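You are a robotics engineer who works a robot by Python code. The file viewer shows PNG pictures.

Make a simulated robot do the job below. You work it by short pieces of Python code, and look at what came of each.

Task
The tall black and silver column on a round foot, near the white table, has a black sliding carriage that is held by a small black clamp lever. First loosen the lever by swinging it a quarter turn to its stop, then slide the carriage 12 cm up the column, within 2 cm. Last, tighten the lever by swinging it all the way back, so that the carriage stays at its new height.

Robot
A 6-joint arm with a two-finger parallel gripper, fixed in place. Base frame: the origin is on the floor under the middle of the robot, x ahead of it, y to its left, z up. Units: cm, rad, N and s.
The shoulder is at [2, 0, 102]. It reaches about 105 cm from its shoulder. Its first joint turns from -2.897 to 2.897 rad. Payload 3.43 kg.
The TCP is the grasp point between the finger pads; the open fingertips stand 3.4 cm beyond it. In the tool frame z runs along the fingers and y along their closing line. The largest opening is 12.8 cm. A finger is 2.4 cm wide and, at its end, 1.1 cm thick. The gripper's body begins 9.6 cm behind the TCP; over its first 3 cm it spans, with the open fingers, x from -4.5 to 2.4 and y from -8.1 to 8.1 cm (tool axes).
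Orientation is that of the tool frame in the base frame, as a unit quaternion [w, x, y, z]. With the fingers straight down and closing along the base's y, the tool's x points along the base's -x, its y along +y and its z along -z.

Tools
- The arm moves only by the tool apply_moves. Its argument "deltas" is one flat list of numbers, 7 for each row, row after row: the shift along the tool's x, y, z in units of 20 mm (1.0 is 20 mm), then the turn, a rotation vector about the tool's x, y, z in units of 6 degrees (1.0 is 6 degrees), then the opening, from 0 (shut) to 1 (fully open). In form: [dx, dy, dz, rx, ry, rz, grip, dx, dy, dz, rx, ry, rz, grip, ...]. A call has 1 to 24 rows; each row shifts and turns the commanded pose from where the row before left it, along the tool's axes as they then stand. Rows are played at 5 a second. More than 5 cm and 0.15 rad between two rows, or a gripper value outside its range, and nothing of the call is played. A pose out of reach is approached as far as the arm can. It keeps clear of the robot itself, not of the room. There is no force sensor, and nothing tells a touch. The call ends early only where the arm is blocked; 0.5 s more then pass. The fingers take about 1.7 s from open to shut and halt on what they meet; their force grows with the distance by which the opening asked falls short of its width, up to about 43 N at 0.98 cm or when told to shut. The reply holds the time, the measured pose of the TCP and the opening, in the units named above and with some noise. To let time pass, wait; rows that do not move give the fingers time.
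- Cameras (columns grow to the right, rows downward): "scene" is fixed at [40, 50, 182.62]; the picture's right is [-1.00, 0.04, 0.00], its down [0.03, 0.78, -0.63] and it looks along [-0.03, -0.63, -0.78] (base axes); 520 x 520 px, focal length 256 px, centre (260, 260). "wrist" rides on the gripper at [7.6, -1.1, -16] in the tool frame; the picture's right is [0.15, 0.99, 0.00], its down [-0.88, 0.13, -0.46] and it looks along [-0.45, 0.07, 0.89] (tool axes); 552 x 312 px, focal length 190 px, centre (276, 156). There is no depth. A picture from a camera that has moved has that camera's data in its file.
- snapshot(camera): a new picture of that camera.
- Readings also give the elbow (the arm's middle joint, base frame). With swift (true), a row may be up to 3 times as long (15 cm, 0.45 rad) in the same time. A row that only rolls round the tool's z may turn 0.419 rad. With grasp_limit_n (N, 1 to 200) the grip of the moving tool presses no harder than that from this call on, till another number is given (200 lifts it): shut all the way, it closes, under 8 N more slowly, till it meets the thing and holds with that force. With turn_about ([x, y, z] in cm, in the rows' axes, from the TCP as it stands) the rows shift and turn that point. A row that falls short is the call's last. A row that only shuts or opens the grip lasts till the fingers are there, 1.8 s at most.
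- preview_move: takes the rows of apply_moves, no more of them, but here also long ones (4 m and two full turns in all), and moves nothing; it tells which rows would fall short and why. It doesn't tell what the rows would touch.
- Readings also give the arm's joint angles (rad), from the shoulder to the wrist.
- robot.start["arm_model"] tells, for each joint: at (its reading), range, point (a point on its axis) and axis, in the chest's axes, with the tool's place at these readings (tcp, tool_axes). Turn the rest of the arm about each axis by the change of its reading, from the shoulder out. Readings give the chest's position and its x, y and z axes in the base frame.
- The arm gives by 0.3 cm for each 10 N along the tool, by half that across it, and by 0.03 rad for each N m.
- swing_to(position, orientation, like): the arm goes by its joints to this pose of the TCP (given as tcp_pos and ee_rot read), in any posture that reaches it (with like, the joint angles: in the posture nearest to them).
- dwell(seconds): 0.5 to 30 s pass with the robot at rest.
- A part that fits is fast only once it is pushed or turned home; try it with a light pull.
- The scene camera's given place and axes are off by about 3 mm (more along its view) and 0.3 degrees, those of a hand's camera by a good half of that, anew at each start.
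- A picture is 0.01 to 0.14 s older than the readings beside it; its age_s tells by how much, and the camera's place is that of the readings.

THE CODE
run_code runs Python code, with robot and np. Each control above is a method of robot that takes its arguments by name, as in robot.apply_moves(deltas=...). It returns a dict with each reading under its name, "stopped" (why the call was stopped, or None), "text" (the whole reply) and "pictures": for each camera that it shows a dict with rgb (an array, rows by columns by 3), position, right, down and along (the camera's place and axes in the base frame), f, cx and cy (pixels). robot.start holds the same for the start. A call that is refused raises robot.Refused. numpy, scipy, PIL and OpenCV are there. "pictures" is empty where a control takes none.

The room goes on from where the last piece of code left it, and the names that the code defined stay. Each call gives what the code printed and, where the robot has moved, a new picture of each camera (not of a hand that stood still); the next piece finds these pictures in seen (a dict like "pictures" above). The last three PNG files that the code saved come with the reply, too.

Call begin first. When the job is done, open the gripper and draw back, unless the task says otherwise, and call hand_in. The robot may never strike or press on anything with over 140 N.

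Request:
begin()

```text
The code runs in /workdir/runs/start0.
time: 0.0
tcp_pos: [32.49, -8.26, 128.11]
ee_rot: [0.0, -0.001, 1.0, -0.001]
gripper_width: 12.79
joint angles: [0.265, -0.276, 0.0, 1.642, 0.0, 1.773, -0.265]
elbow: [-4.78, 1.76, 141.52]
chest position: [0.18, 0.05, 101.8]
chest axes: [[1.0, 0.0, -0.0001], [0.0, 1.0, 0.0], [0.0001, 0.0, 1.0]]
at 0 s; pictures: scene, wrist
```

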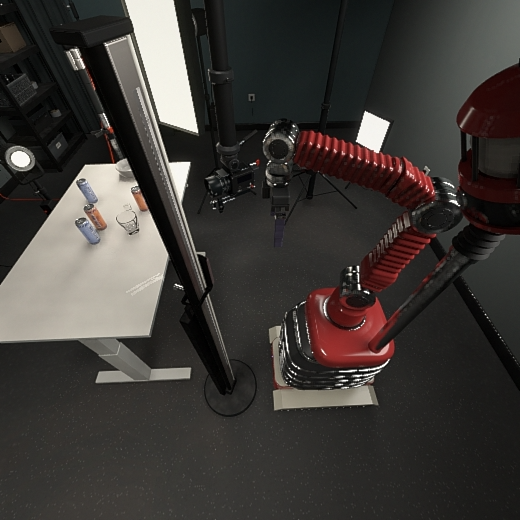

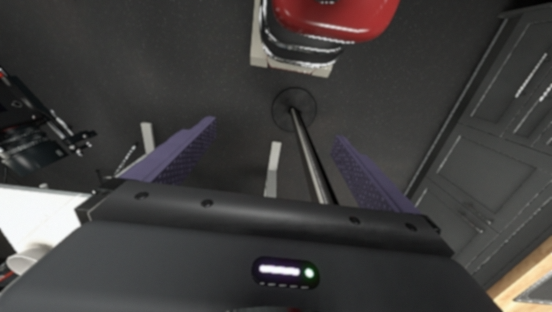

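```python
from PIL import Image
import pprint
st=robot.start
print(st.keys())
pprint.pprint(st['arm_model'])
for k,p in st['pictures'].items():
    print(k,{a:b for a,b in p.items() if a!='rgb'})
im=Image.fromarray(st['pictures']['scene']['rgb'])
im.crop((120,200,300,430)).resize((900,1150),Image.LANCZOS).save('a.png')
im.crop((30,0,250,260)).resize((880,1040),Image.LANCZOS).save('b.png')
print(st['text'])
```

```text
dict_keys(['stopped', 'text', 'time', 'tcp_pos', 'ee_rot', 'gripper_width', 'joint angles', 'elbow', 'chest position', 'chest axes', 'pictures', 'arm_model'])
{'at': [0.26616, -0.27524, 0.0, 1.64305, 0.0, 1.77378, -0.26616],
 'axis': [[0.0001, 0.0, -1.0],
          [0.263, 0.9648, 0.0],
          [0.0, 0.0, 0.0],
          [0.263, 0.9648, 0.0],
          [0.945, -0.2576, 0.2016],
          [0.263, 0.9648, 0.0],
          [0.0001, 0.0, -1.0]],
 'point': [[1.99, 0.0, -17.35],
           [1.99, 0.0, 0.15],
           [-1.15, 0.85, 11.65],
           [-4.74, 1.83, 39.58],
           [6.62, -1.27, 46.09],
           [32.43, -8.3, 51.6],
           [32.43, -8.3, 44.6]],
 'range': [[-2.86234, 2.86234],
           [-1.46608, 2.05949],
           [0.0, 0.0],
           [0.03491, 2.56563],
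           [-2.86234, 2.86234],
           [-2.00713, 2.00713],
           [-3.00197, 3.00197]],
 'slides': [False, False, False, False, False, False, False],
 'tcp': [32.43, -8.3, 26.5],
 'tool_axes': [[-1.0, 0.0, -0.0001], [0.0, 1.0, 0.0], [0.0001, 0.0, -1.0]]}
scene {'position': array([ 40.  ,  50.  , 182.62]), 'right': array([-0.9991,  0.0422,  0.    ]), 'down': array([ 0.0328,  0.7765, -0.6293]), 'along': array([-0.0266, -0.6287, -0.7772]), 'f': 256.1, 'cx': 260.0, 'cy': 260.0, 'age_s': 0.04}
wrist {'position': array([ 24.74,  -9.4 , 144.24]), 'right': array([-1.475e-01,  9.890e-01, -7.000e-04]), 'down': array([0.8809, 0.1317, 0.4545]), 'along': array([ 0.4497,  0.0664, -0.8907]), 'f': 190.0, 'cx': 276.0, 'cy': 156.0, 'age_s': 0.048}
time: 0.0
tcp_pos: [32.49, -8.26, 128.11]
ee_rot: [0.0, -0.001, 1.0, -0.001]
gripper_width: 12.79
joint angles: [0.265, -0.276, 0.0, 1.642, 0.0, 1.773, -0.265]
elbow: [-4.78, 1.76, 141.52]
chest position: [0.18, 0.05, 101.8]
chest axes: [[1.0, 0.0, -0.0001], [0.0, 1.0, 0.0], [0.0001, 0.0, 1.0]]
at 0 s; pictures: a.png, b.png
```

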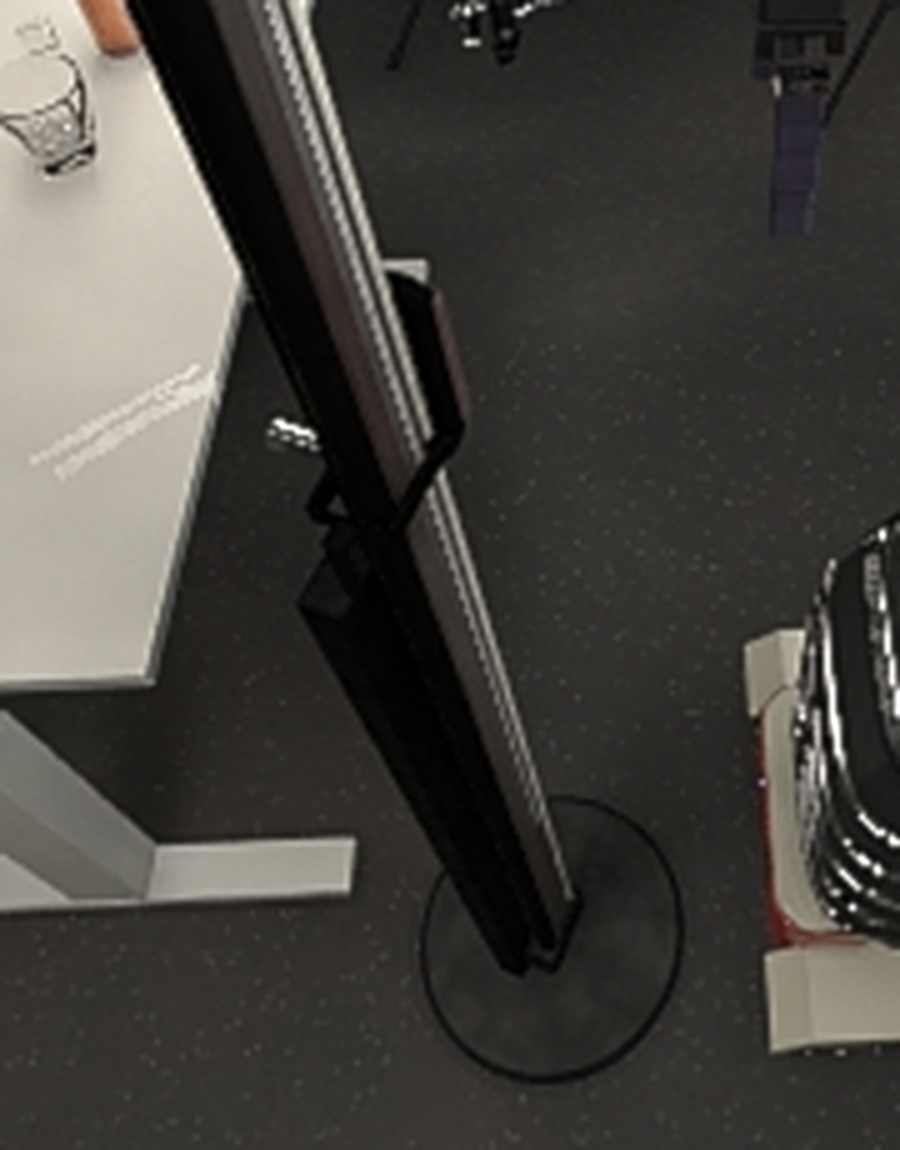

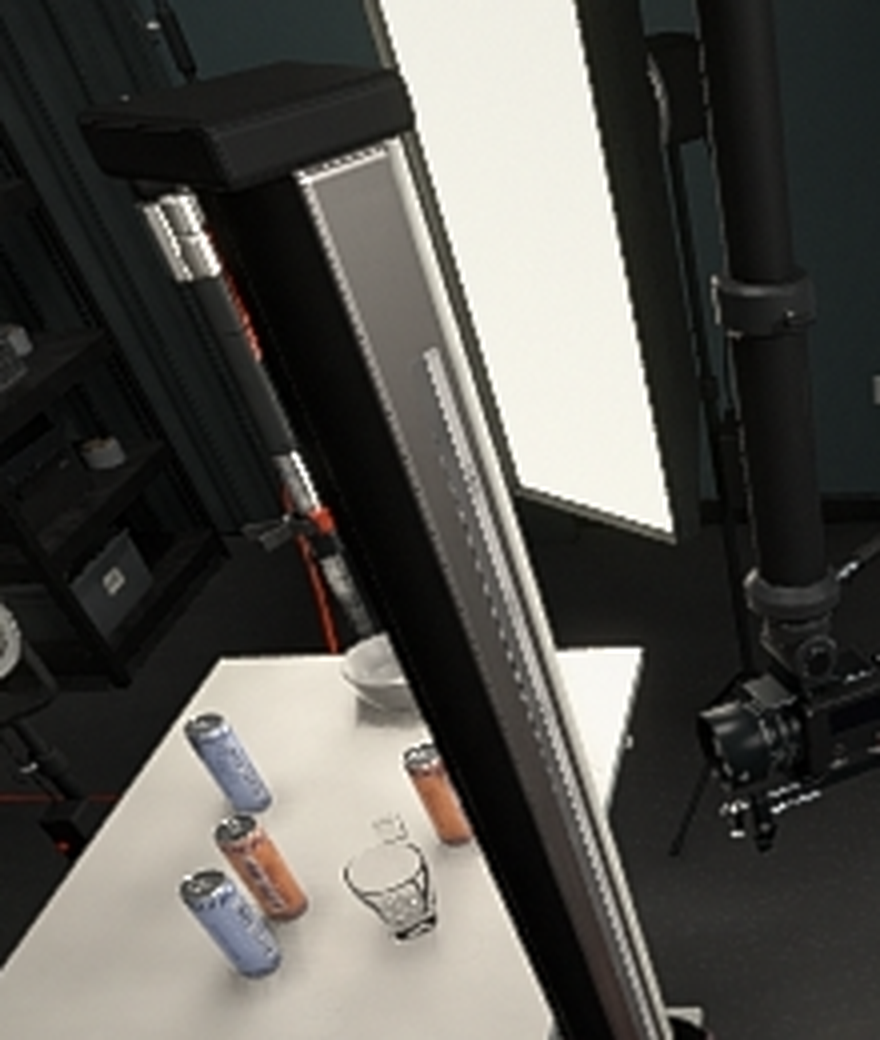

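```python
from scipy.spatial.transform import Rotation as Rot
import cv2
def gam(a,g=0.45): return (255*(a/255.)**g).clip(0,255).astype(np.uint8)
def crop(p,box,s,name,g=0.5,grid=None):
    a=gam(p['rgb'],g)
    im=Image.fromarray(a).crop(box); im=im.resize((im.width*s,im.height*s),Image.BICUBIC)
    if grid:
        from PIL import ImageDraw
        d=ImageDraw.Draw(im)
        for x in range((box[0]//grid+1)*grid,box[2],grid):
            X=(x-box[0]+.5)*s; d.line([(X,0),(X,8)],fill=(255,255,0)); d.text((X+2,8),str(x),fill=(255,255,0))
        for y in range((box[1]//grid+1)*grid,box[3],grid):
            Y=(y-box[1]+.5)*s; d.line([(0,Y),(8,Y)],fill=(255,255,0)); d.text((10,Y-4),str(y),fill=(255,255,0))
    im.save(name); return im
def ray(p,u,v):
    d=p['along']+(u-p['cx'])/p['f']*p['right']+(v-p['cy'])/p['f']*p['down']; return np.array(p['position']),d/np.linalg.norm(d)
def proj(p,X):
    d=np.array(X,float)-p['position']; z=d@p['along']
    return np.array([p['cx']+p['f']*(d@p['right'])/z,p['cy']+p['f']*(d@p['down'])/z]).T
def atz(p,u,v,z):
    o,d=ray(p,u,v); return o+d*(z-o[2])/d[2]
def tri(obs):
    A=np.zeros((3,3));b=np.zeros(3)
    for p,u,v in obs:
        o,d=ray(p,u,v);M=np.eye(3)-np.outer(d,d);A+=M;b+=M@o
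    X=np.linalg.solve(A,b)
    return X,[np.round(proj(p,X)-[u,v],1) for p,u,v in obs]
S0=st['pictures']['scene'];W0=st['pictures']['wrist']
crop(S0,(155,230,245,350),9,'a.png',0.4,10)
crop(W0,(0,0,552,312),2,'b.png',0.6,50)
crop(S0,(0,0,520,520),2,'c.png',0.55,50)
print(atz(S0,230,387,1),atz(W0,294,108,1))
print(atz(S0,150,336,75),atz(S0,191,162,75))
```

```text
[57.79098772  8.55338041  1.        ] [55.10668568  8.66521214  1.        ]
[86.02742446  3.51198977 75.        ] [  86.15308876 -138.03902634   75.        ]
at 0 s; pictures: a.png, b.png, c.png
```

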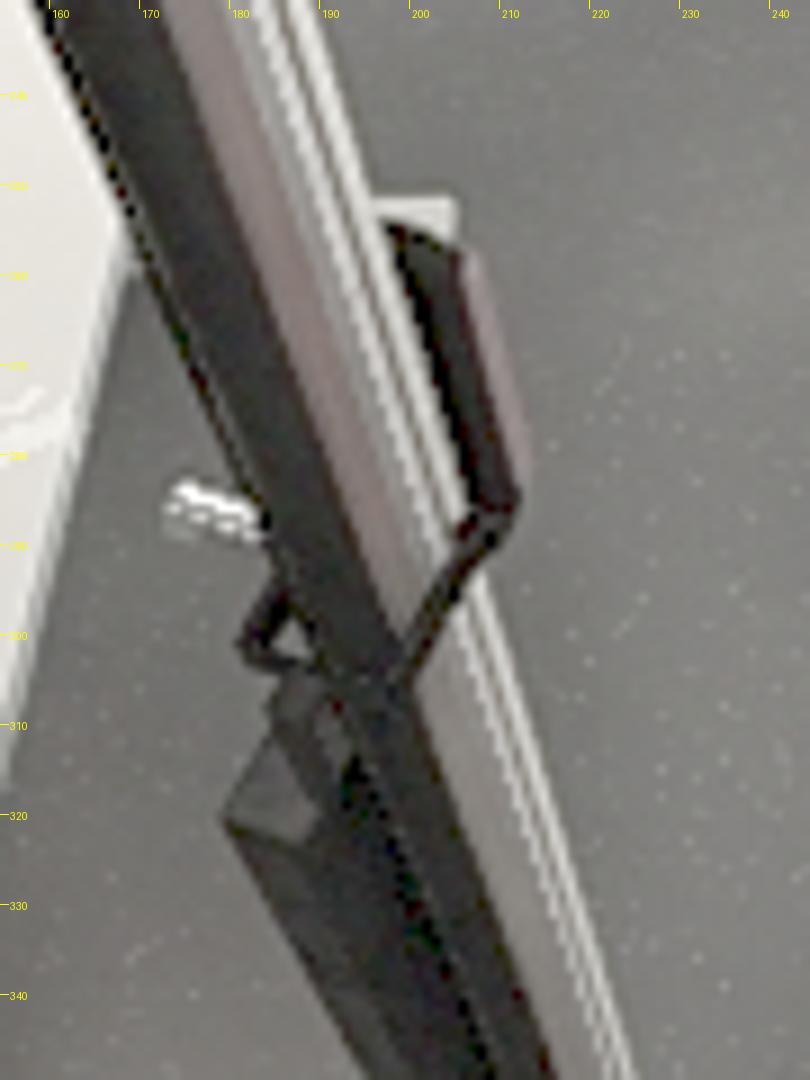

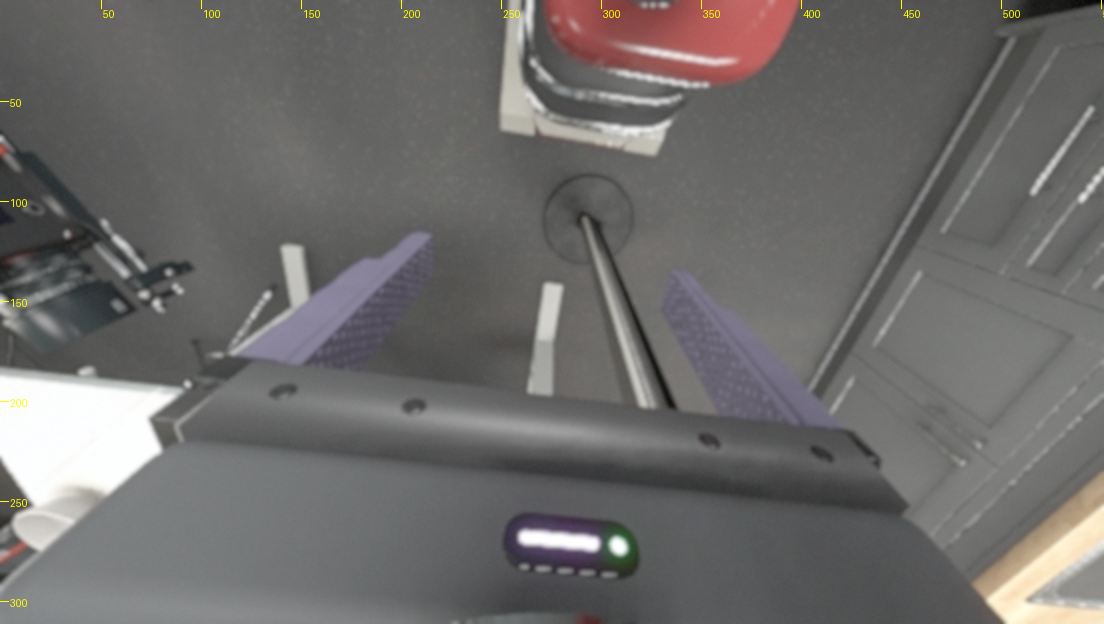

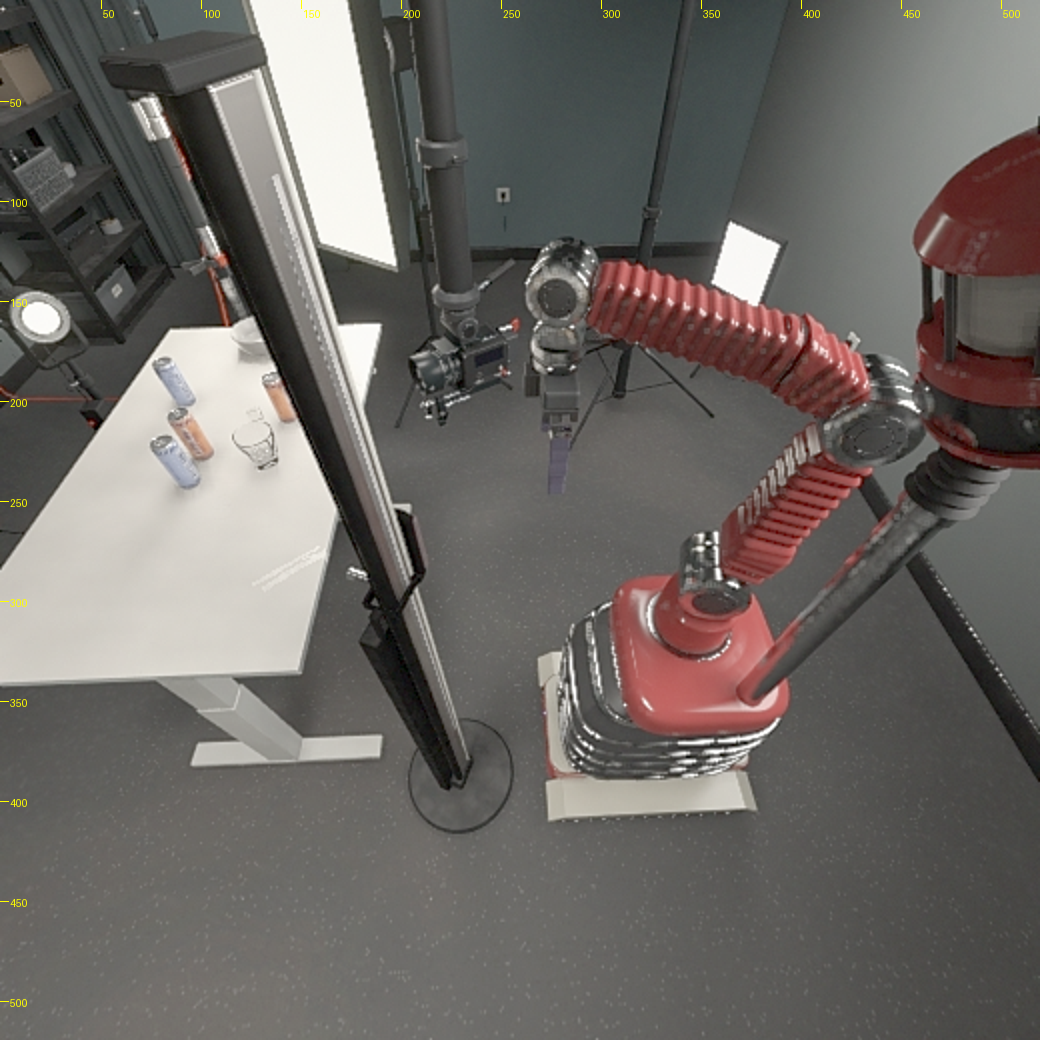

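```python
AM=st['arm_model']; chest=np.array([0,0,101.7])
AX=np.array(AM['axis']);PT=np.array(AM['point'])+chest;Q0=np.array(AM['at']);RG=np.array(AM['range'])
T0=np.array(AM['tcp'])+chest;R0=np.array(AM['tool_axes']).T
def fk(q,pts=False):
    R=np.eye(3);t=np.zeros(3);P=[]
    for i in range(7):
        P.append(R@PT[i]+t)
        if i==2: continue
        Ri=Rot.from_rotvec(AX[i]/np.linalg.norm(AX[i])*(q[i]-Q0[i])).as_matrix()
        t=t+R@(PT[i]-Ri@PT[i]);R=R@Ri
    if pts: return np.array(P+[R@T0+t])
    return R@T0+t,R@R0
from scipy.optimize import least_squares
idx=[0,1,3,4,5,6]
def ik(p,R,q0):
    def f(x):
        q=np.zeros(7);q[idx]=x;pp,RR=fk(q)
        return np.r_[pp-p,30*Rot.from_matrix(RR@R.T).as_rotvec()]
    x0=np.clip(np.array(q0)[idx],RG[idx,0]+1e-3,RG[idx,1]-1e-3)
    r=least_squares(f,x0,bounds=(RG[idx,0],RG[idx,1]))
    q=np.zeros(7);q[idx]=r.x
    return q,np.linalg.norm(r.fun)
def ikall(p,R,n=14):
    rng=np.random.default_rng(0);out=[]
    for k in range(n):
        q0=rng.uniform(RG[:,0],RG[:,1]);q0[0]=rng.uniform(-1,1);q0[1]=rng.uniform(-.5,1);q0[3]=1.8
        q,e=ik(p,R,q0)
        if e<0.05 and not any(np.abs(q-o).max()<.05 for o in out): out.append(q)
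    return out
def mkR(z,xh):
    z=np.array(z,float);z/=np.linalg.norm(z);x=np.array(xh,float);x=x-z*(x@z);x/=np.linalg.norm(x)
    return np.c_[x,np.cross(z,x),z]
def quat(R):
    q=Rot.from_matrix(R).as_quat();return [q[3],q[0],q[1],q[2]]
def RofQ(q): return Rot.from_quat([q[1],q[2],q[3],q[0]]).as_matrix()
def dirv(az,el):
    a,e=np.radians([az,el]);return np.array([np.cos(a)*np.cos(e),np.sin(a)*np.cos(e),np.sin(e)])
np.set_printoptions(precision=2,suppress=True,linewidth=160)
print(fk(Q0,True))
print('hang cam',tri([(S0,215,205),(W0,80,148)]),tri([(S0,210,185),(W0,40,170)]),tri([(S0,256,162),(W0,1,74)]))
print('cam in scene',proj(S0,W0['position']),proj(S0,st['tcp_pos']))
for p,z in [((36,-12,120),dirv(40,-20)),((38,-12,120),dirv(40,-35)),((42,-15,118),dirv(55,-20)),((42,-15,118),dirv(55,0)),((38,-8,122),dirv(35,-40))]:
    for xh in ([0,0,1],[0,0,-1]):
        print(p,z,xh,[q for q in ikall(np.array(p),mkR(z,xh),8)])
```

```text
[[  1.99   0.    84.35]
 [  1.99   0.   101.85]
 [ -1.15   0.85 113.35]
 [ -4.74   1.83 141.28]
 [  6.62  -1.27 147.79]
 [ 32.43  -8.3  153.3 ]
 [ 32.43  -8.3  146.3 ]
 [ 32.43  -8.3  128.2 ]]
hang cam (array([ 61.54, -71.92,  85.06]), [array([0. , 0.1]), array([-0.2,  0.1])]) (array([ 62.36, -71.7 ,  98.55]), [array([0.2, 0.9]), array([-2.5,  0.8])]) (array([ 34.44, -44.85, 122.64]), [array([ 7.7, 11.1]), array([-51.3,  28.9])])
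cam in scene [308.28 174.84] [276.31 223.84]
(36, -12, 120) [ 0.72  0.6  -0.34] [0, 0, 1] [array([ 1.04, -0.27,  0.  ,  2.26,  1.19,  1.57,  1.12]), array([ 1.04, -0.27,  0.  ,  2.26, -1.96, -1.57, -2.02])]
(36, -12, 120) [ 0.72  0.6  -0.34] [0, 0, -1] [array([ 1.04, -0.27,  0.  ,  2.26,  1.19,  1.57, -2.02]), array([ 1.04, -0.27,  0.  ,  2.26, -1.96, -1.57,  1.12])]
(38, -12, 120) [ 0.63  0.53 -0.57] [0, 0, 1] [array([ 0.89, -0.29,  0.  ,  2.13,  0.97,  1.43,  1.34]), array([ 0.89, -0.29,  0.  ,  2.13, -2.17, -1.43, -1.8 ])]
(38, -12, 120) [ 0.63  0.53 -0.57] [0, 0, -1] [array([ 0.89, -0.29,  0.  ,  2.13,  0.97,  1.43, -1.8 ]), array([ 0.89, -0.29,  0.  ,  2.13, -2.17, -1.43,  1.34])]
(42, -15, 118) [ 0.54  0.77 -0.34] [0, 0, 1] [array([0.91, 0.05, 0.  , 2.  , 1.12, 1.66, 1.02]), array([ 0.91,  0.05,  0.  ,  2.  , -2.02, -1.66, -2.12])]
(42, -15, 118) [ 0.54  0.77 -0.34] [0, 0, -1] [array([ 0.91,  0.05,  0.  ,  2.  ,  1.12,  1.66, -2.12]), array([ 0.91,  0.05,  0.  ,  2.  , -2.02, -1.66,  1.02])]
(42, -15, 118) [0.57 0.82 0.  ] [0, 0, 1] [array([0.95, 0.16, 0.  , 2.1 , 1.35, 1.83, 0.85]), array([ 0.95,  0.16,  0.  ,  2.1 , -1.79, -1.83, -2.29])]
(42, -15, 118) [0.57 0.82 0.  ] [0, 0, -1] [array([ 0.95,  0.16,  0.  ,  2.1 ,  1.35,  1.83, -2.29]), array([ 0.95,  0.16,  0.  ,  2.1 , -1.79, -1.83,  0.85])]
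(38, -8, 122) [ 0.63  0.44 -0.64] [0, 0, 1] [array([ 0.75, -0.42,  0.  ,  2.13,  0.88,  1.32,  1.59]), array([ 0.75, -0.42,  0.  ,  2.13, -2.26, -1.32, -1.55])]
(38, -8, 122) [ 0.63  0.44 -0.64] [0, 0, -1] [array([ 0.75, -0.42,  0.  ,  2.13,  0.88,  1.32, -1.55]), array([ 0.75, -0.42,  0.  ,  2.13, -2.26, -1.32,  1.59])]
at 0 s; pictures: none, as the robot has not moved
```

```python
last=st
CMD={'p':np.array(st['tcp_pos'],float),'R':RofQ(st['ee_rot']),'g':1.0}
def upd(r):
    global last
    last=r
    print('t',r['time'],'tcp',r['tcp_pos'],'w',r['gripper_width'],'q',r['joint angles'],'stopped',r['stopped'])
def cur(): return np.array(last['tcp_pos'],float),RofQ(last['ee_rot'])
def rows_for(poses,p0,R0_):
    rows=[];p,R=p0,R0_
    for pp,RR,g in poses:
        rows.append(list(R.T@(pp-p)/2.0)+list(Rot.from_matrix(R.T@RR).as_rotvec()/np.radians(6))+[g]);p,R=pp,RR
    return rows
def lin(p0,R0_,p1,R1,g,step=2.5,rstep=0.1):
    rv=Rot.from_matrix(R0_.T@R1).as_rotvec()
    n=int(max(1,np.ceil(np.linalg.norm(p1-p0)/step),np.ceil(np.linalg.norm(rv)/rstep)))
    return [(p0+(p1-p0)*k/n,R0_@Rot.from_rotvec(rv*k/n).as_matrix(),g) for k in range(1,n+1)]
def play(poses,**kw):
    for i in range(0,len(poses),24):
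        ch=poses[i:i+24]
        rows=rows_for(ch,CMD['p'],CMD['R'])
        r=robot.apply_moves(deltas=[float(x) for row in rows for x in row],**kw)
        upd(r)
        CMD['p'],CMD['R'],CMD['g']=ch[-1]
        p,R=cur()
        print('  err',p-CMD['p'],np.degrees(Rot.from_matrix(R@CMD['R'].T).as_rotvec()))
        if r['stopped']:
            print(r['text']);CMD['p'],CMD['R']=cur();break
    return r
def move(p,R=None,g=None,step=2.5,rstep=0.1,**kw):
    R=CMD['R'] if R is None else R; g=CMD['g'] if g is None else g
    return play(lin(CMD['p'],CMD['R'],np.array(p,float),R,g,step,rstep),**kw)
def swing(p,R,like):
    r=robot.swing_to(position=[float(x) for x in p],orientation=[float(x) for x in quat(R)],like=[float(x) for x in like]);upd(r)
    CMD['p'],CMD['R']=np.array(p,float),R
    print(r['text']);return r
def snap(c='wrist'):
    return robot.snapshot(camera=c)['pictures'][c]
p1=np.array([36,-14,120.]);R1=mkR(dirv(42,-12),[0,0,1])
q1,e=ik(p1,R1,[1,-.2,0,2.2,1.2,1.6,1.1]);print(q1,e)
for s in np.linspace(0,1,6): print(fk(Q0+(q1-Q0)*s)[0])
r=swing(p1,R1,q1)
W1=snap();S1=snap('scene')
crop(W1,(0,0,552,312),2,'a.png',0.6,50)
```

```text
[ 1.09 -0.16  0.    2.26  1.26  1.68  1.  ] 4.9585412675506646e-12
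[ 32.43  -8.3  128.2 ]
[ 32.32  -7.19 123.62]
[ 32.81  -6.48 120.81]
[ 33.97  -6.97 119.58]
[ 35.34  -9.37 119.51]
[ 36. -14. 120.]
t 3.8 tcp [36.02, -14.0, 120.0] w 12.79 q [1.093, -0.164, 0.0, 2.255, 1.257, 1.681, 1.005] stopped None
time: 3.8
tcp_pos: [36.02, -14.0, 120.0]
ee_rot: [-0.226, 0.726, 0.279, 0.586]
gripper_width: 12.79
joint angles: [1.093, -0.164, 0.0, 2.255, 1.257, 1.681, 1.005]
elbow: [1.05, 2.24, 142.04]
chest position: [0.18, 0.05, 101.8]
chest axes: [[1.0, 0.0, -0.0001], [0.0, 1.0, 0.0], [0.0001, 0.0, 1.0]]
at 4 s; pictures: scene, wrist, a.png
```

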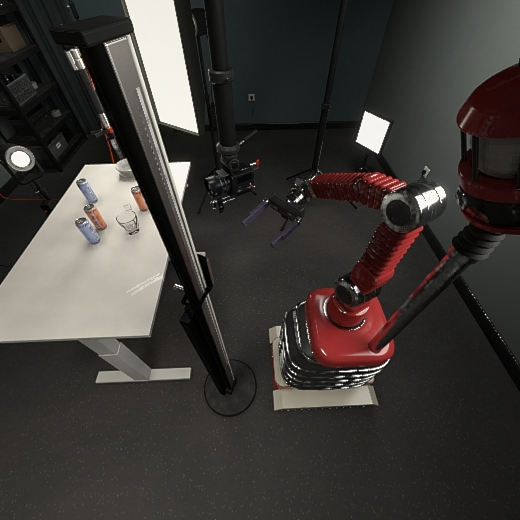

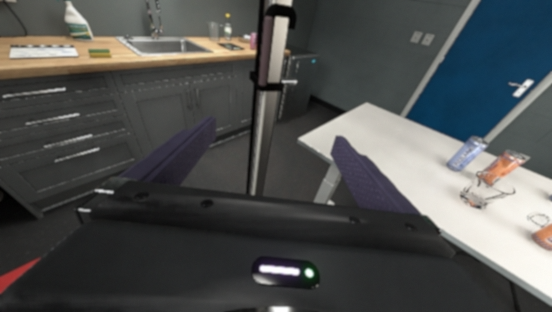

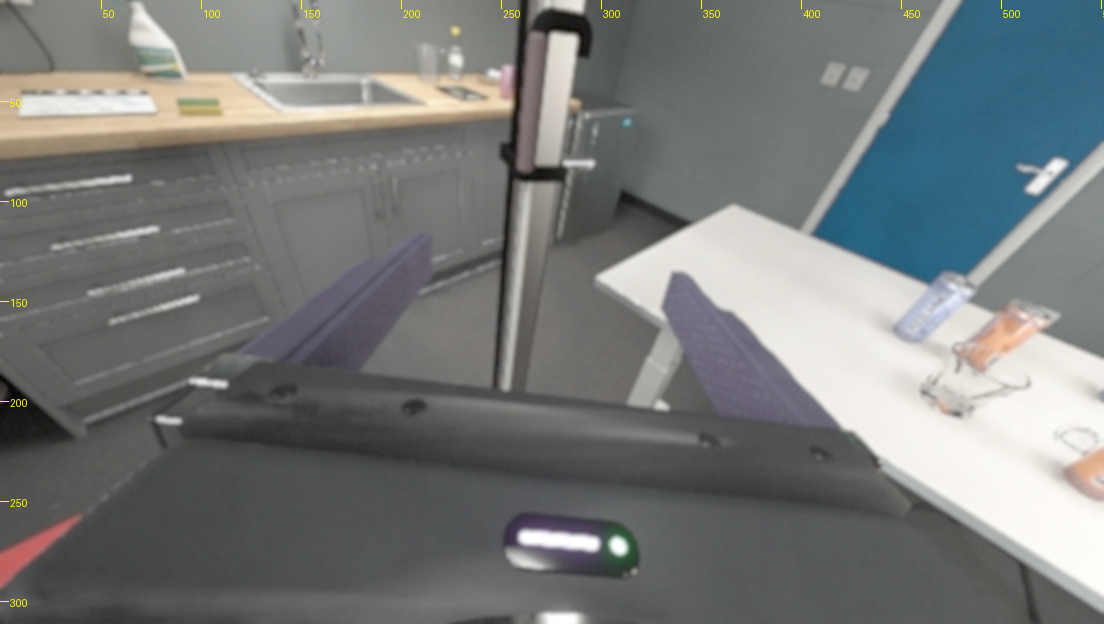

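```python
crop(W1,(230,0,320,110),9,'a.png',0.55,10)
print(tri([(S0,174,286),(W1,296,81)]))
print(tri([(S0,206,258),(W1,267,16)]))
print(tri([(S0,212,284),(W1,260,85)]))
```

```text
(array([ 64.51,   5.61, 116.13]), [array([0.5, 0.5]), array([ 0.8, -0.4])])
(array([ 52.55,   5.44, 128.66]), [array([1. , 1.1]), array([ 2. , -1.4])])
(array([ 52.65,   5.87, 116.85]), [array([0.7, 0.6]), array([ 1.2, -0.6])])
at 4 s; pictures: a.png
```

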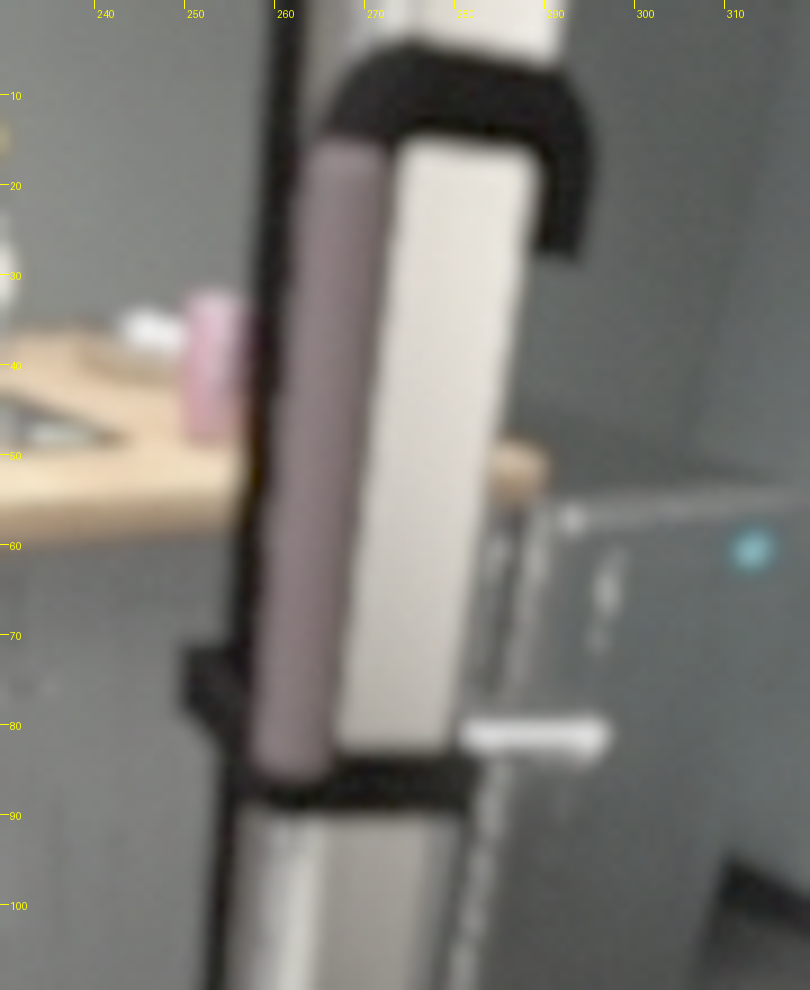

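```python
C=np.array([57,7,123.])
def viewpose(az,el,d,z):
    p=C-d*dirv(az,0);p[2]=z
    return p,mkR(dirv(az,el),[0,0,1])
p,R=viewpose(50,3,16,121)
print(p,ik(p,R,last['joint angles']))
move(p,R)
W2=snap()
crop(W2,(200,10,380,190),6,'a.png',0.55,10)
for az in (70,90,110):
    p,R=viewpose(az,0,17,121);print(az,p,ik(p,R,last['joint angles']))
```

```text
[ 46.72  -5.26 121.  ] (array([ 0.71, -0.  ,  0.  ,  2.25,  1.61,  1.61,  0.89]), np.float64(7.975071825634103e-14))
t 5.5 tcp [46.66, -5.17, 120.9] w 12.79 q [0.707, -0.003, 0.0, 2.253, 1.606, 1.611, 0.895] stopped None
  err [-0.06  0.09 -0.1 ] [0.08 0.08 0.12]
70 [ 51.19  -8.97 121.  ] (array([0.68, 0.3 , 0.  , 1.82, 1.39, 1.85, 0.99]), np.float64(7.213952315923306e-14))
90 [ 57. -10. 121.] (array([0.56, 0.57, 0.  , 1.4 , 1.34, 2.01, 1.11]), np.float64(2.681058545555183))
110 [ 62.81  -8.97 121.  ] (array([0.44, 0.72, 0.  , 1.14, 1.33, 2.01, 1.19]), np.float64(10.590991671190165))
at 6 s; pictures: scene, wrist, a.png
```

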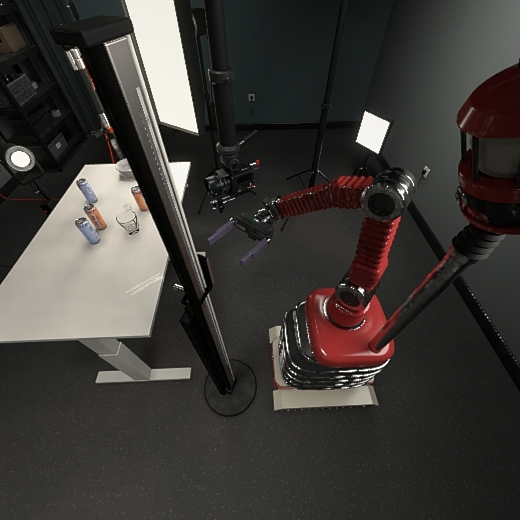

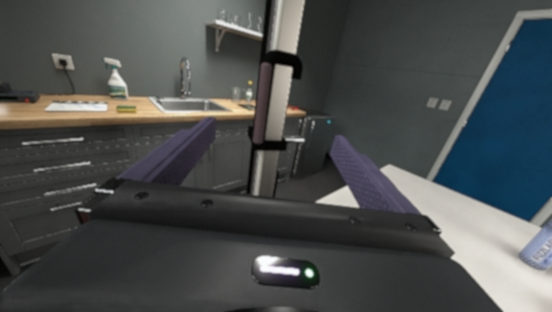

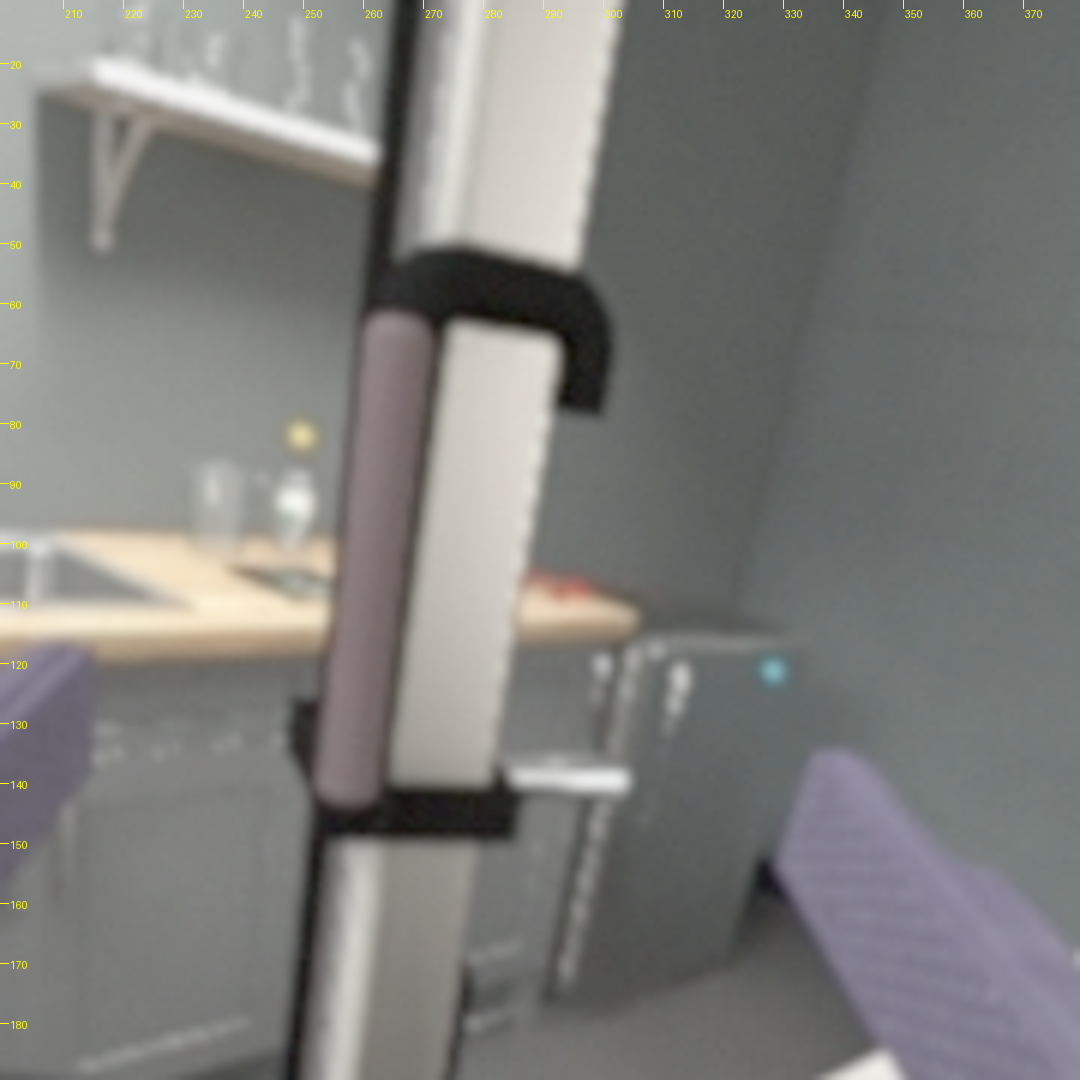

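```python
p,R=viewpose(72,-3,18,120);print(ik(p,R,last['joint angles']))
move(p,R);W3=snap()
crop(W3,(200,10,380,190),6,'a.png',0.55,10)
for az,el in ((95,-20),(100,-25),(110,-30),(120,-35)):
    p,R=viewpose(az,el,19,120);print(az,p,ik(p,R,last['joint angles']))
```

```text
(array([0.68, 0.34, 0.  , 1.76, 1.33, 1.86, 1.  ]), np.float64(8.038618517419667e-14))
t 6.7 tcp [51.57, -10.19, 120.1] w 12.79 q [0.684, 0.342, 0.0, 1.754, 1.332, 1.864, 1.0] stopped None
  err [ 0.13 -0.07  0.1 ] [0.05 0.04 0.21]
95 [ 58.66 -11.93 120.  ] (array([0.54, 0.62, 0.  , 1.14, 1.06, 2.01, 1.14]), np.float64(2.2563591230482425))
100 [ 60.3  -11.71 120.  ] (array([0.5 , 0.65, 0.  , 1.04, 0.98, 2.01, 1.13]), np.float64(3.6018610395368755))
110 [ 63.5  -10.85 120.  ] (array([0.43, 0.71, 0.  , 0.92, 0.89, 2.01, 1.07]), np.float64(6.814299153790337))
120 [ 66.5   -9.45 120.  ] (array([0.37, 0.75, 0.  , 0.82, 0.78, 2.01, 0.98]), np.float64(9.651856447163718))
at 7 s; pictures: scene, wrist, a.png
```

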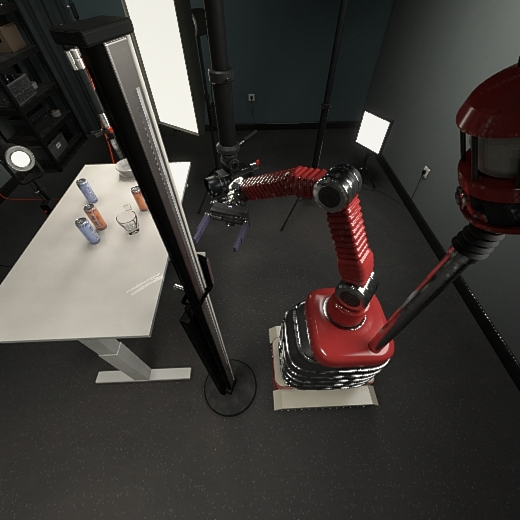

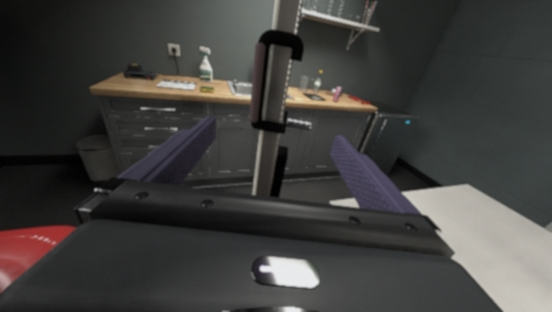

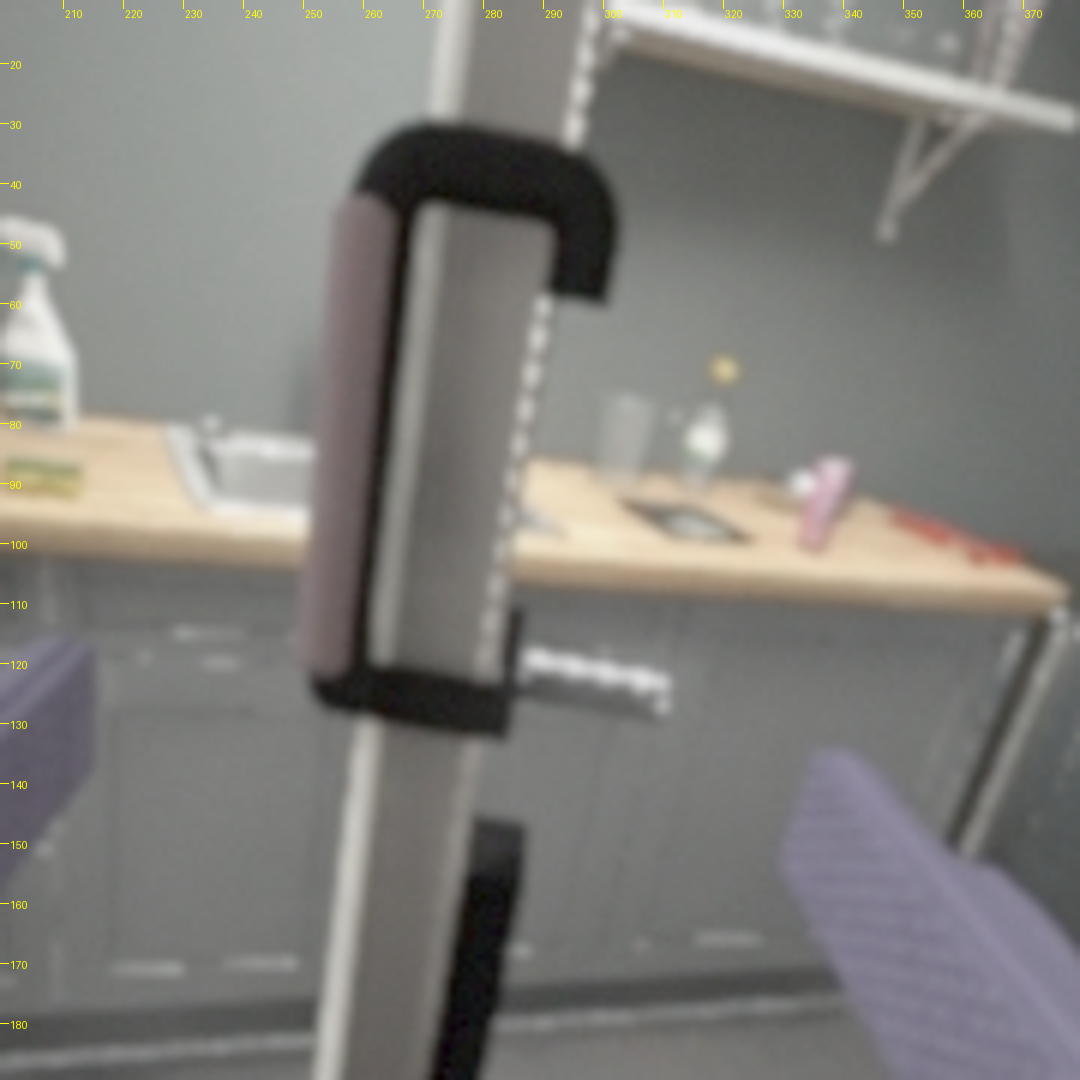

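```python
for az,el,d in ((20,-10,17),(0,-15,17),(-20,-15,17),(-40,-10,17),(-60,-10,17),(-75,-10,17)):
    p,R=viewpose(az,el,d,118);print(az,p,ikall(p,R,8))
```

```text
20 [ 41.03   1.19 118.  ] []
0 [ 40.   7. 118.] []
-20 [ 41.03  12.81 118.  ] [array([-0.91, -0.36,  0.  ,  2.44,  1.66, -1.18,  2.02]), array([-0.91, -0.36,  0.  ,  2.44, -1.48,  1.18, -1.12])]
-40 [ 43.98  17.93 118.  ] [array([-0.97,  0.04,  0.  ,  2.13,  1.77, -1.55,  2.17]), array([-0.97,  0.04,  0.  ,  2.13, -1.37,  1.55, -0.97])]
-60 [ 48.5   21.72 118.  ] [array([-0.9 ,  0.36,  0.  ,  1.7 ,  1.91, -1.81,  2.14]), array([-0.9 ,  0.36,  0.  ,  1.7 , -1.23,  1.81, -1.  ])]
-75 [ 52.6   23.42 118.  ] []
at 7 s; pictures: none, as the robot has not moved
```

```python
def check(poses,q=None,verbose=False):
    q=np.array(last['joint angles']) if q is None else q;worst=0;dq=0
    for p,R,g in poses:
        q2,e=ik(p,R,q);worst=max(worst,e);dq=max(dq,np.abs(q2-q).max());q=q2
        if verbose: print(p,q,round(e,2))
    print('worst',round(worst,3),'maxdq',round(dq,2),'qend',q);return worst
def path(wps,g=None,step=2.5,rstep=0.1):
    out=[];p,R=CMD['p'],CMD['R'];g=CMD['g'] if g is None else g
    for pp,RR in wps:
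        pp=np.array(pp,float);out+=lin(p,R,pp,RR,g,step,rstep);p,R=pp,RR
    return out
wps=[viewpose(45,-25,17,120),viewpose(12,-35,15,120)]
P=path(wps)
if check(P)<0.1:
    play(P);W4=snap();crop(W4,(200,0,380,180),6,'a.png',0.55,10)
```

```text
worst 0.0 maxdq 0.42 qend [ 0.02 -0.63  0.    2.35  0.39  0.5   2.66]
t 10.0 tcp [42.3, 3.85, 120.04] w 12.79 q [0.017, -0.627, 0.0, 2.349, 0.394, 0.503, 2.66] stopped None
  err [-0.03 -0.03  0.04] [-0.02 -0.25  0.02]
at 10 s; pictures: scene, wrist, a.png
```

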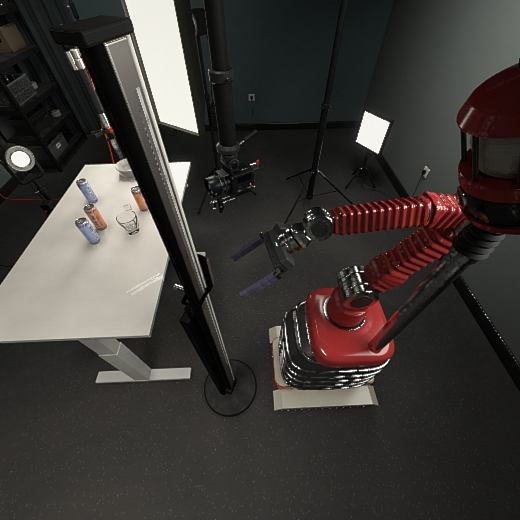

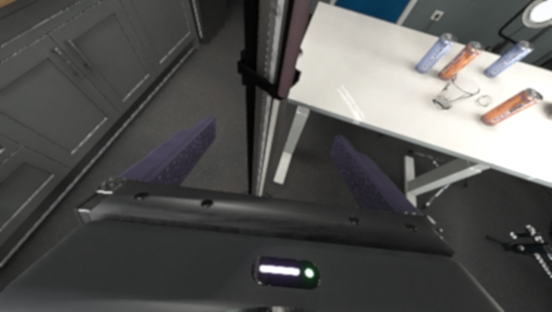

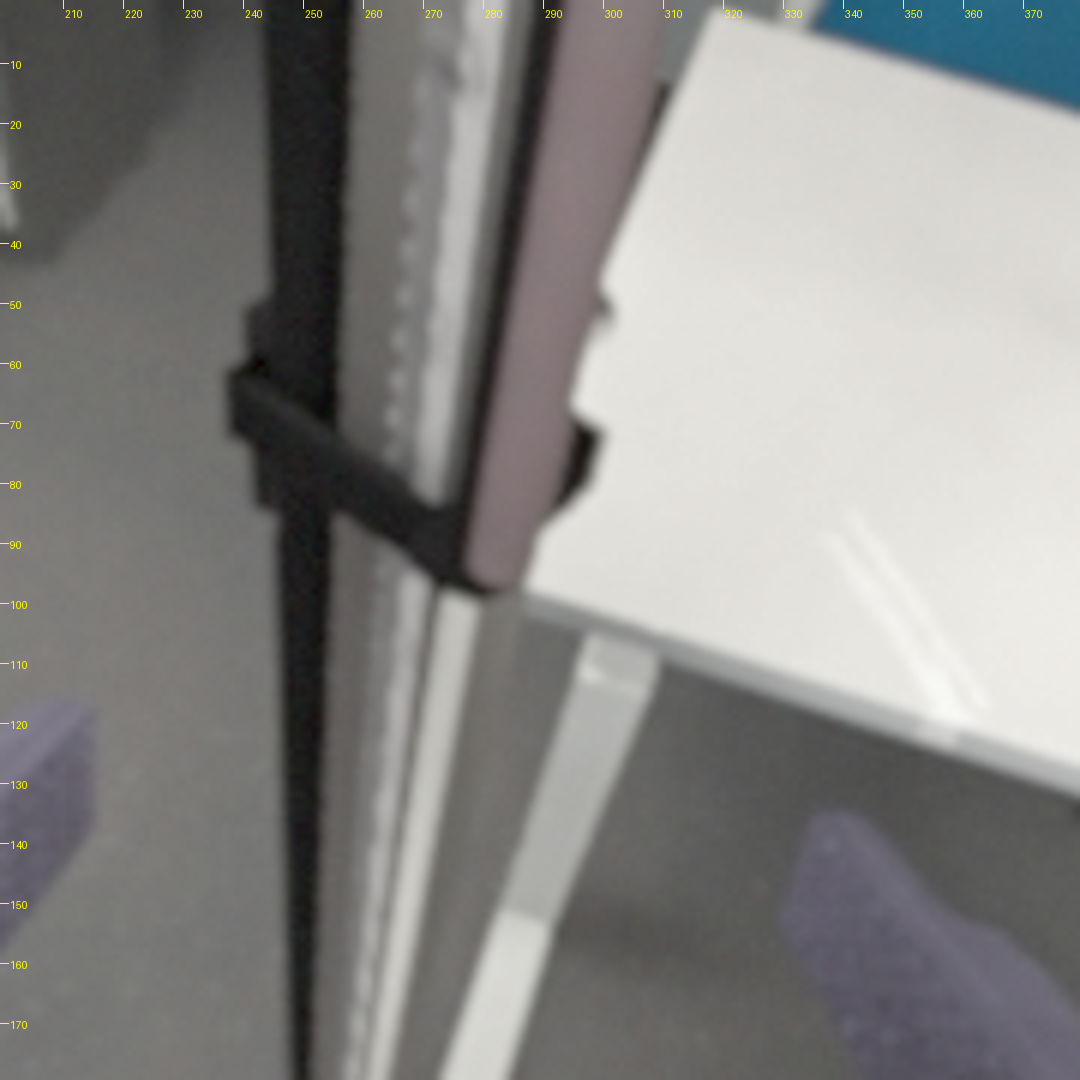

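```python
def jpath(qa,qb,n=9):
    for s in np.linspace(0,1,n):
        p,R=fk(np.array(qa)+(np.array(qb)-qa)*s)
        pts=[p+R@np.array([0,y,3.4]) for y in (-7.5,7.5)]+[p+R@np.array([x,y,-9.6]) for y in (-8.1,8.1) for x in (-4.5,2.4)]
        print(p,R[:,2],'min d',round(min(np.linalg.norm(a[:2]-[57.5,9]) for a in pts),1))
C=np.array([57.5,9.5,120])
p,R=viewpose(-40,-8,18,117)
q,e=ik(p,R,[-0.97,0.04,0,2.13,1.77,-1.55,2.17]);print(q,e)
jpath(np.array(last['joint angles']),q)
```

```text
[-1.02  0.12  0.    2.08  1.77 -1.61  2.22] 5.343575404545562e-14
[ 42.29   3.96 120.02] [ 0.8   0.17 -0.57] min d 14.3
[ 47.41   8.35 123.67] [ 0.89  0.23 -0.4 ] min d 9.0
[ 51.29  11.77 126.42] [ 0.94  0.22 -0.25] min d 4.1
[ 54.01  14.27 127.73] [ 0.98  0.14 -0.15] min d 1.7
[ 55.45  16.09 127.38] [ 1.    0.02 -0.1 ] min d 1.3
[ 55.33  17.52 125.54] [ 0.99 -0.14 -0.09] min d 0.9
[ 53.38  18.75 122.71] [ 0.94 -0.3  -0.12] min d 3.8
[ 49.48  19.91 119.61] [ 0.87 -0.48 -0.15] min d 9.2
[ 43.71  21.07 117.  ] [ 0.76 -0.64 -0.14] min d 16.6
at 10 s; pictures: none, as the robot has not moved
```

```python
def rollR(R,deg): return R@Rot.from_rotvec([0,0,np.radians(deg)]).as_matrix()
def vp(az,el,d,z,roll):
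    p,R=viewpose(az,el,d,z);return p,rollR(R,roll)
pa=CMD['p']+[-1,0,2]
wps=[(pa,rollR(CMD['R'],-90)),(pa,rollR(CMD['R'],-179)),vp(-15,-35,17,120,-180),vp(-40,-20,17,116,-180)]
P=path(wps,rstep=0.13)
if check(P)<0.1:
    play(P);W5=snap();crop(W5,(180,0,380,180),6,'a.png',0.55,10)
```

```text
worst 0.0 maxdq 0.57 qend [-0.97  0.06  0.    2.04 -1.22  1.48  2.1 ]
t 15.1 tcp [41.26, 3.79, 122.09] w 12.79 q [0.021, -0.656, 0.0, 2.311, 0.356, 0.569, -0.295] stopped None
  err [-0.07 -0.09  0.09] [-0.26  0.05  0.04]
t 18.1 tcp [44.65, 20.41, 116.16] w 12.79 q [-0.969, 0.063, 0.0, 2.035, -1.222, 1.478, 2.098] stopped None
  err [ 0.17 -0.02  0.16] [-0.1  -0.02 -0.06]
at 18 s; pictures: scene, wrist, a.png
```

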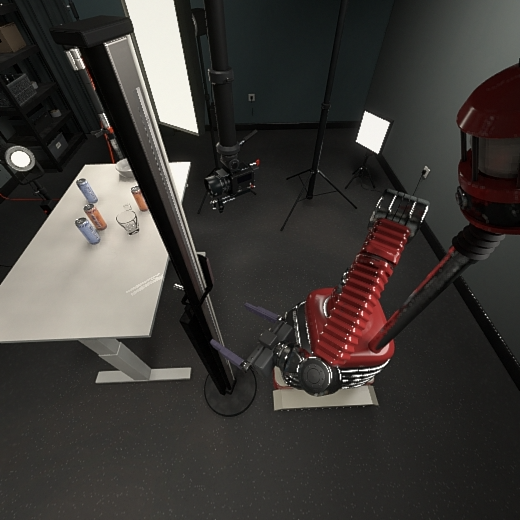

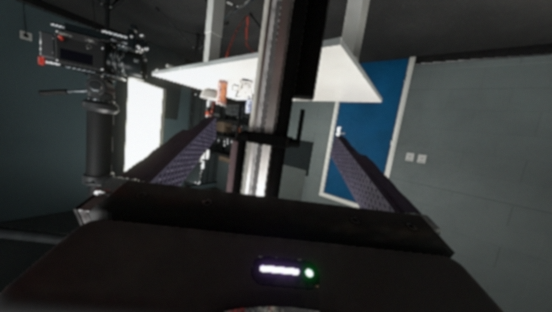

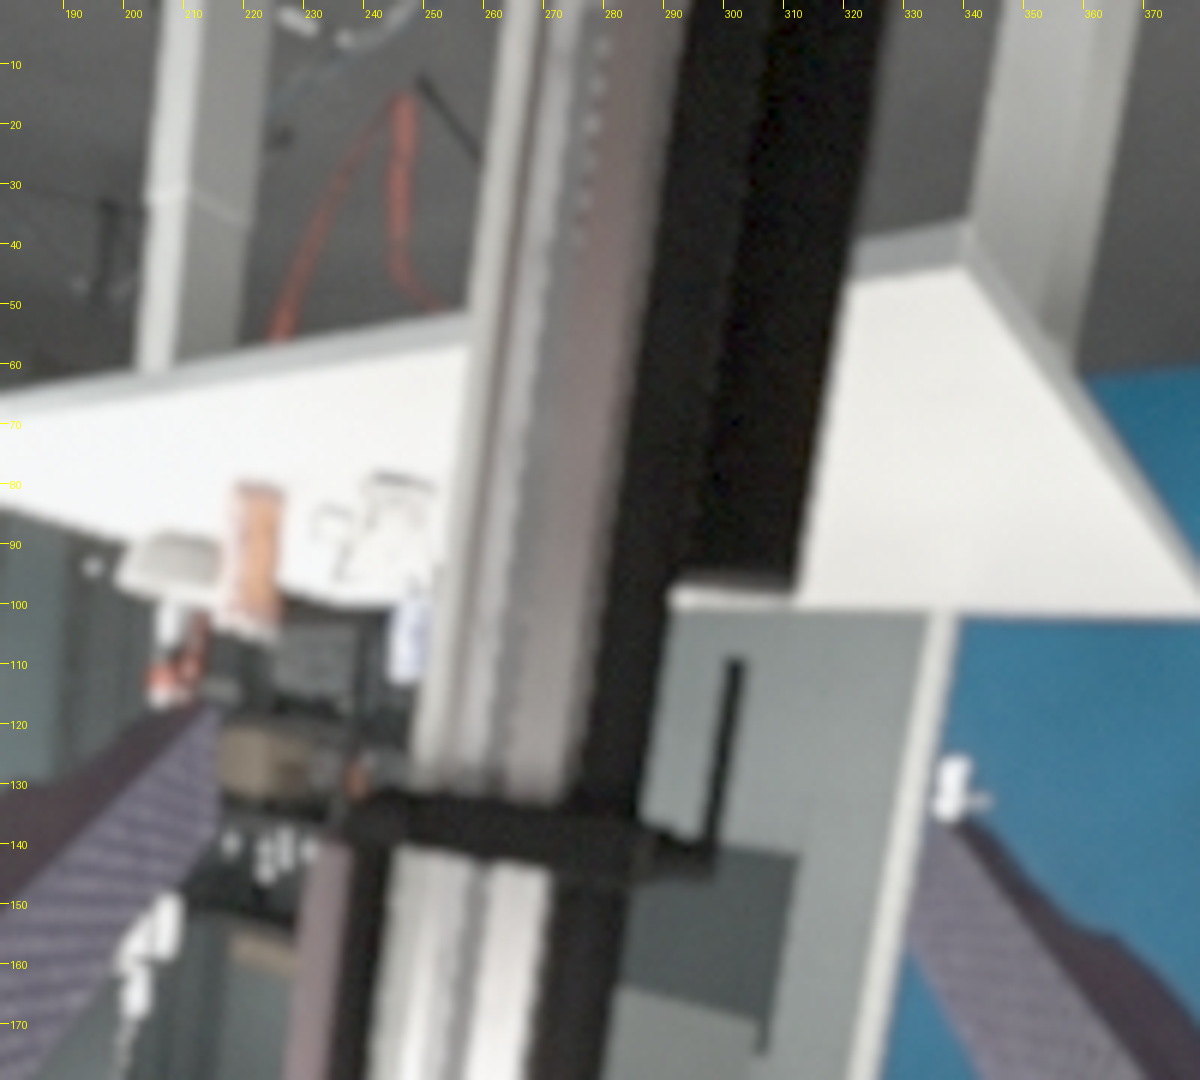

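```python
C=np.array([59,12,115])
wps=[vp(-66,-20,15,116,-180)]
P=path(wps)
print(wps[0][0])
if check(P)<0.1:
    play(P);W6=snap();crop(W6,(200,30,380,190),6,'a.png',0.5,10)
S6=snap('scene');crop(S6,(165,270,225,340),14,'b.png',0.35,5)
```

```text
[ 52.9  25.7 116. ]
worst 0.0 maxdq 0.15 qend [-0.85  0.53  0.    1.38 -1.08  1.83  2.05]
t 19.5 tcp [53.01, 25.7, 116.06] w 12.79 q [-0.852, 0.529, 0.0, 1.379, -1.08, 1.833, 2.053] stopped None
  err [ 0.11 -0.    0.06] [ 0.1  -0.14 -0.18]
at 20 s; pictures: scene, wrist, a.png, b.png
```

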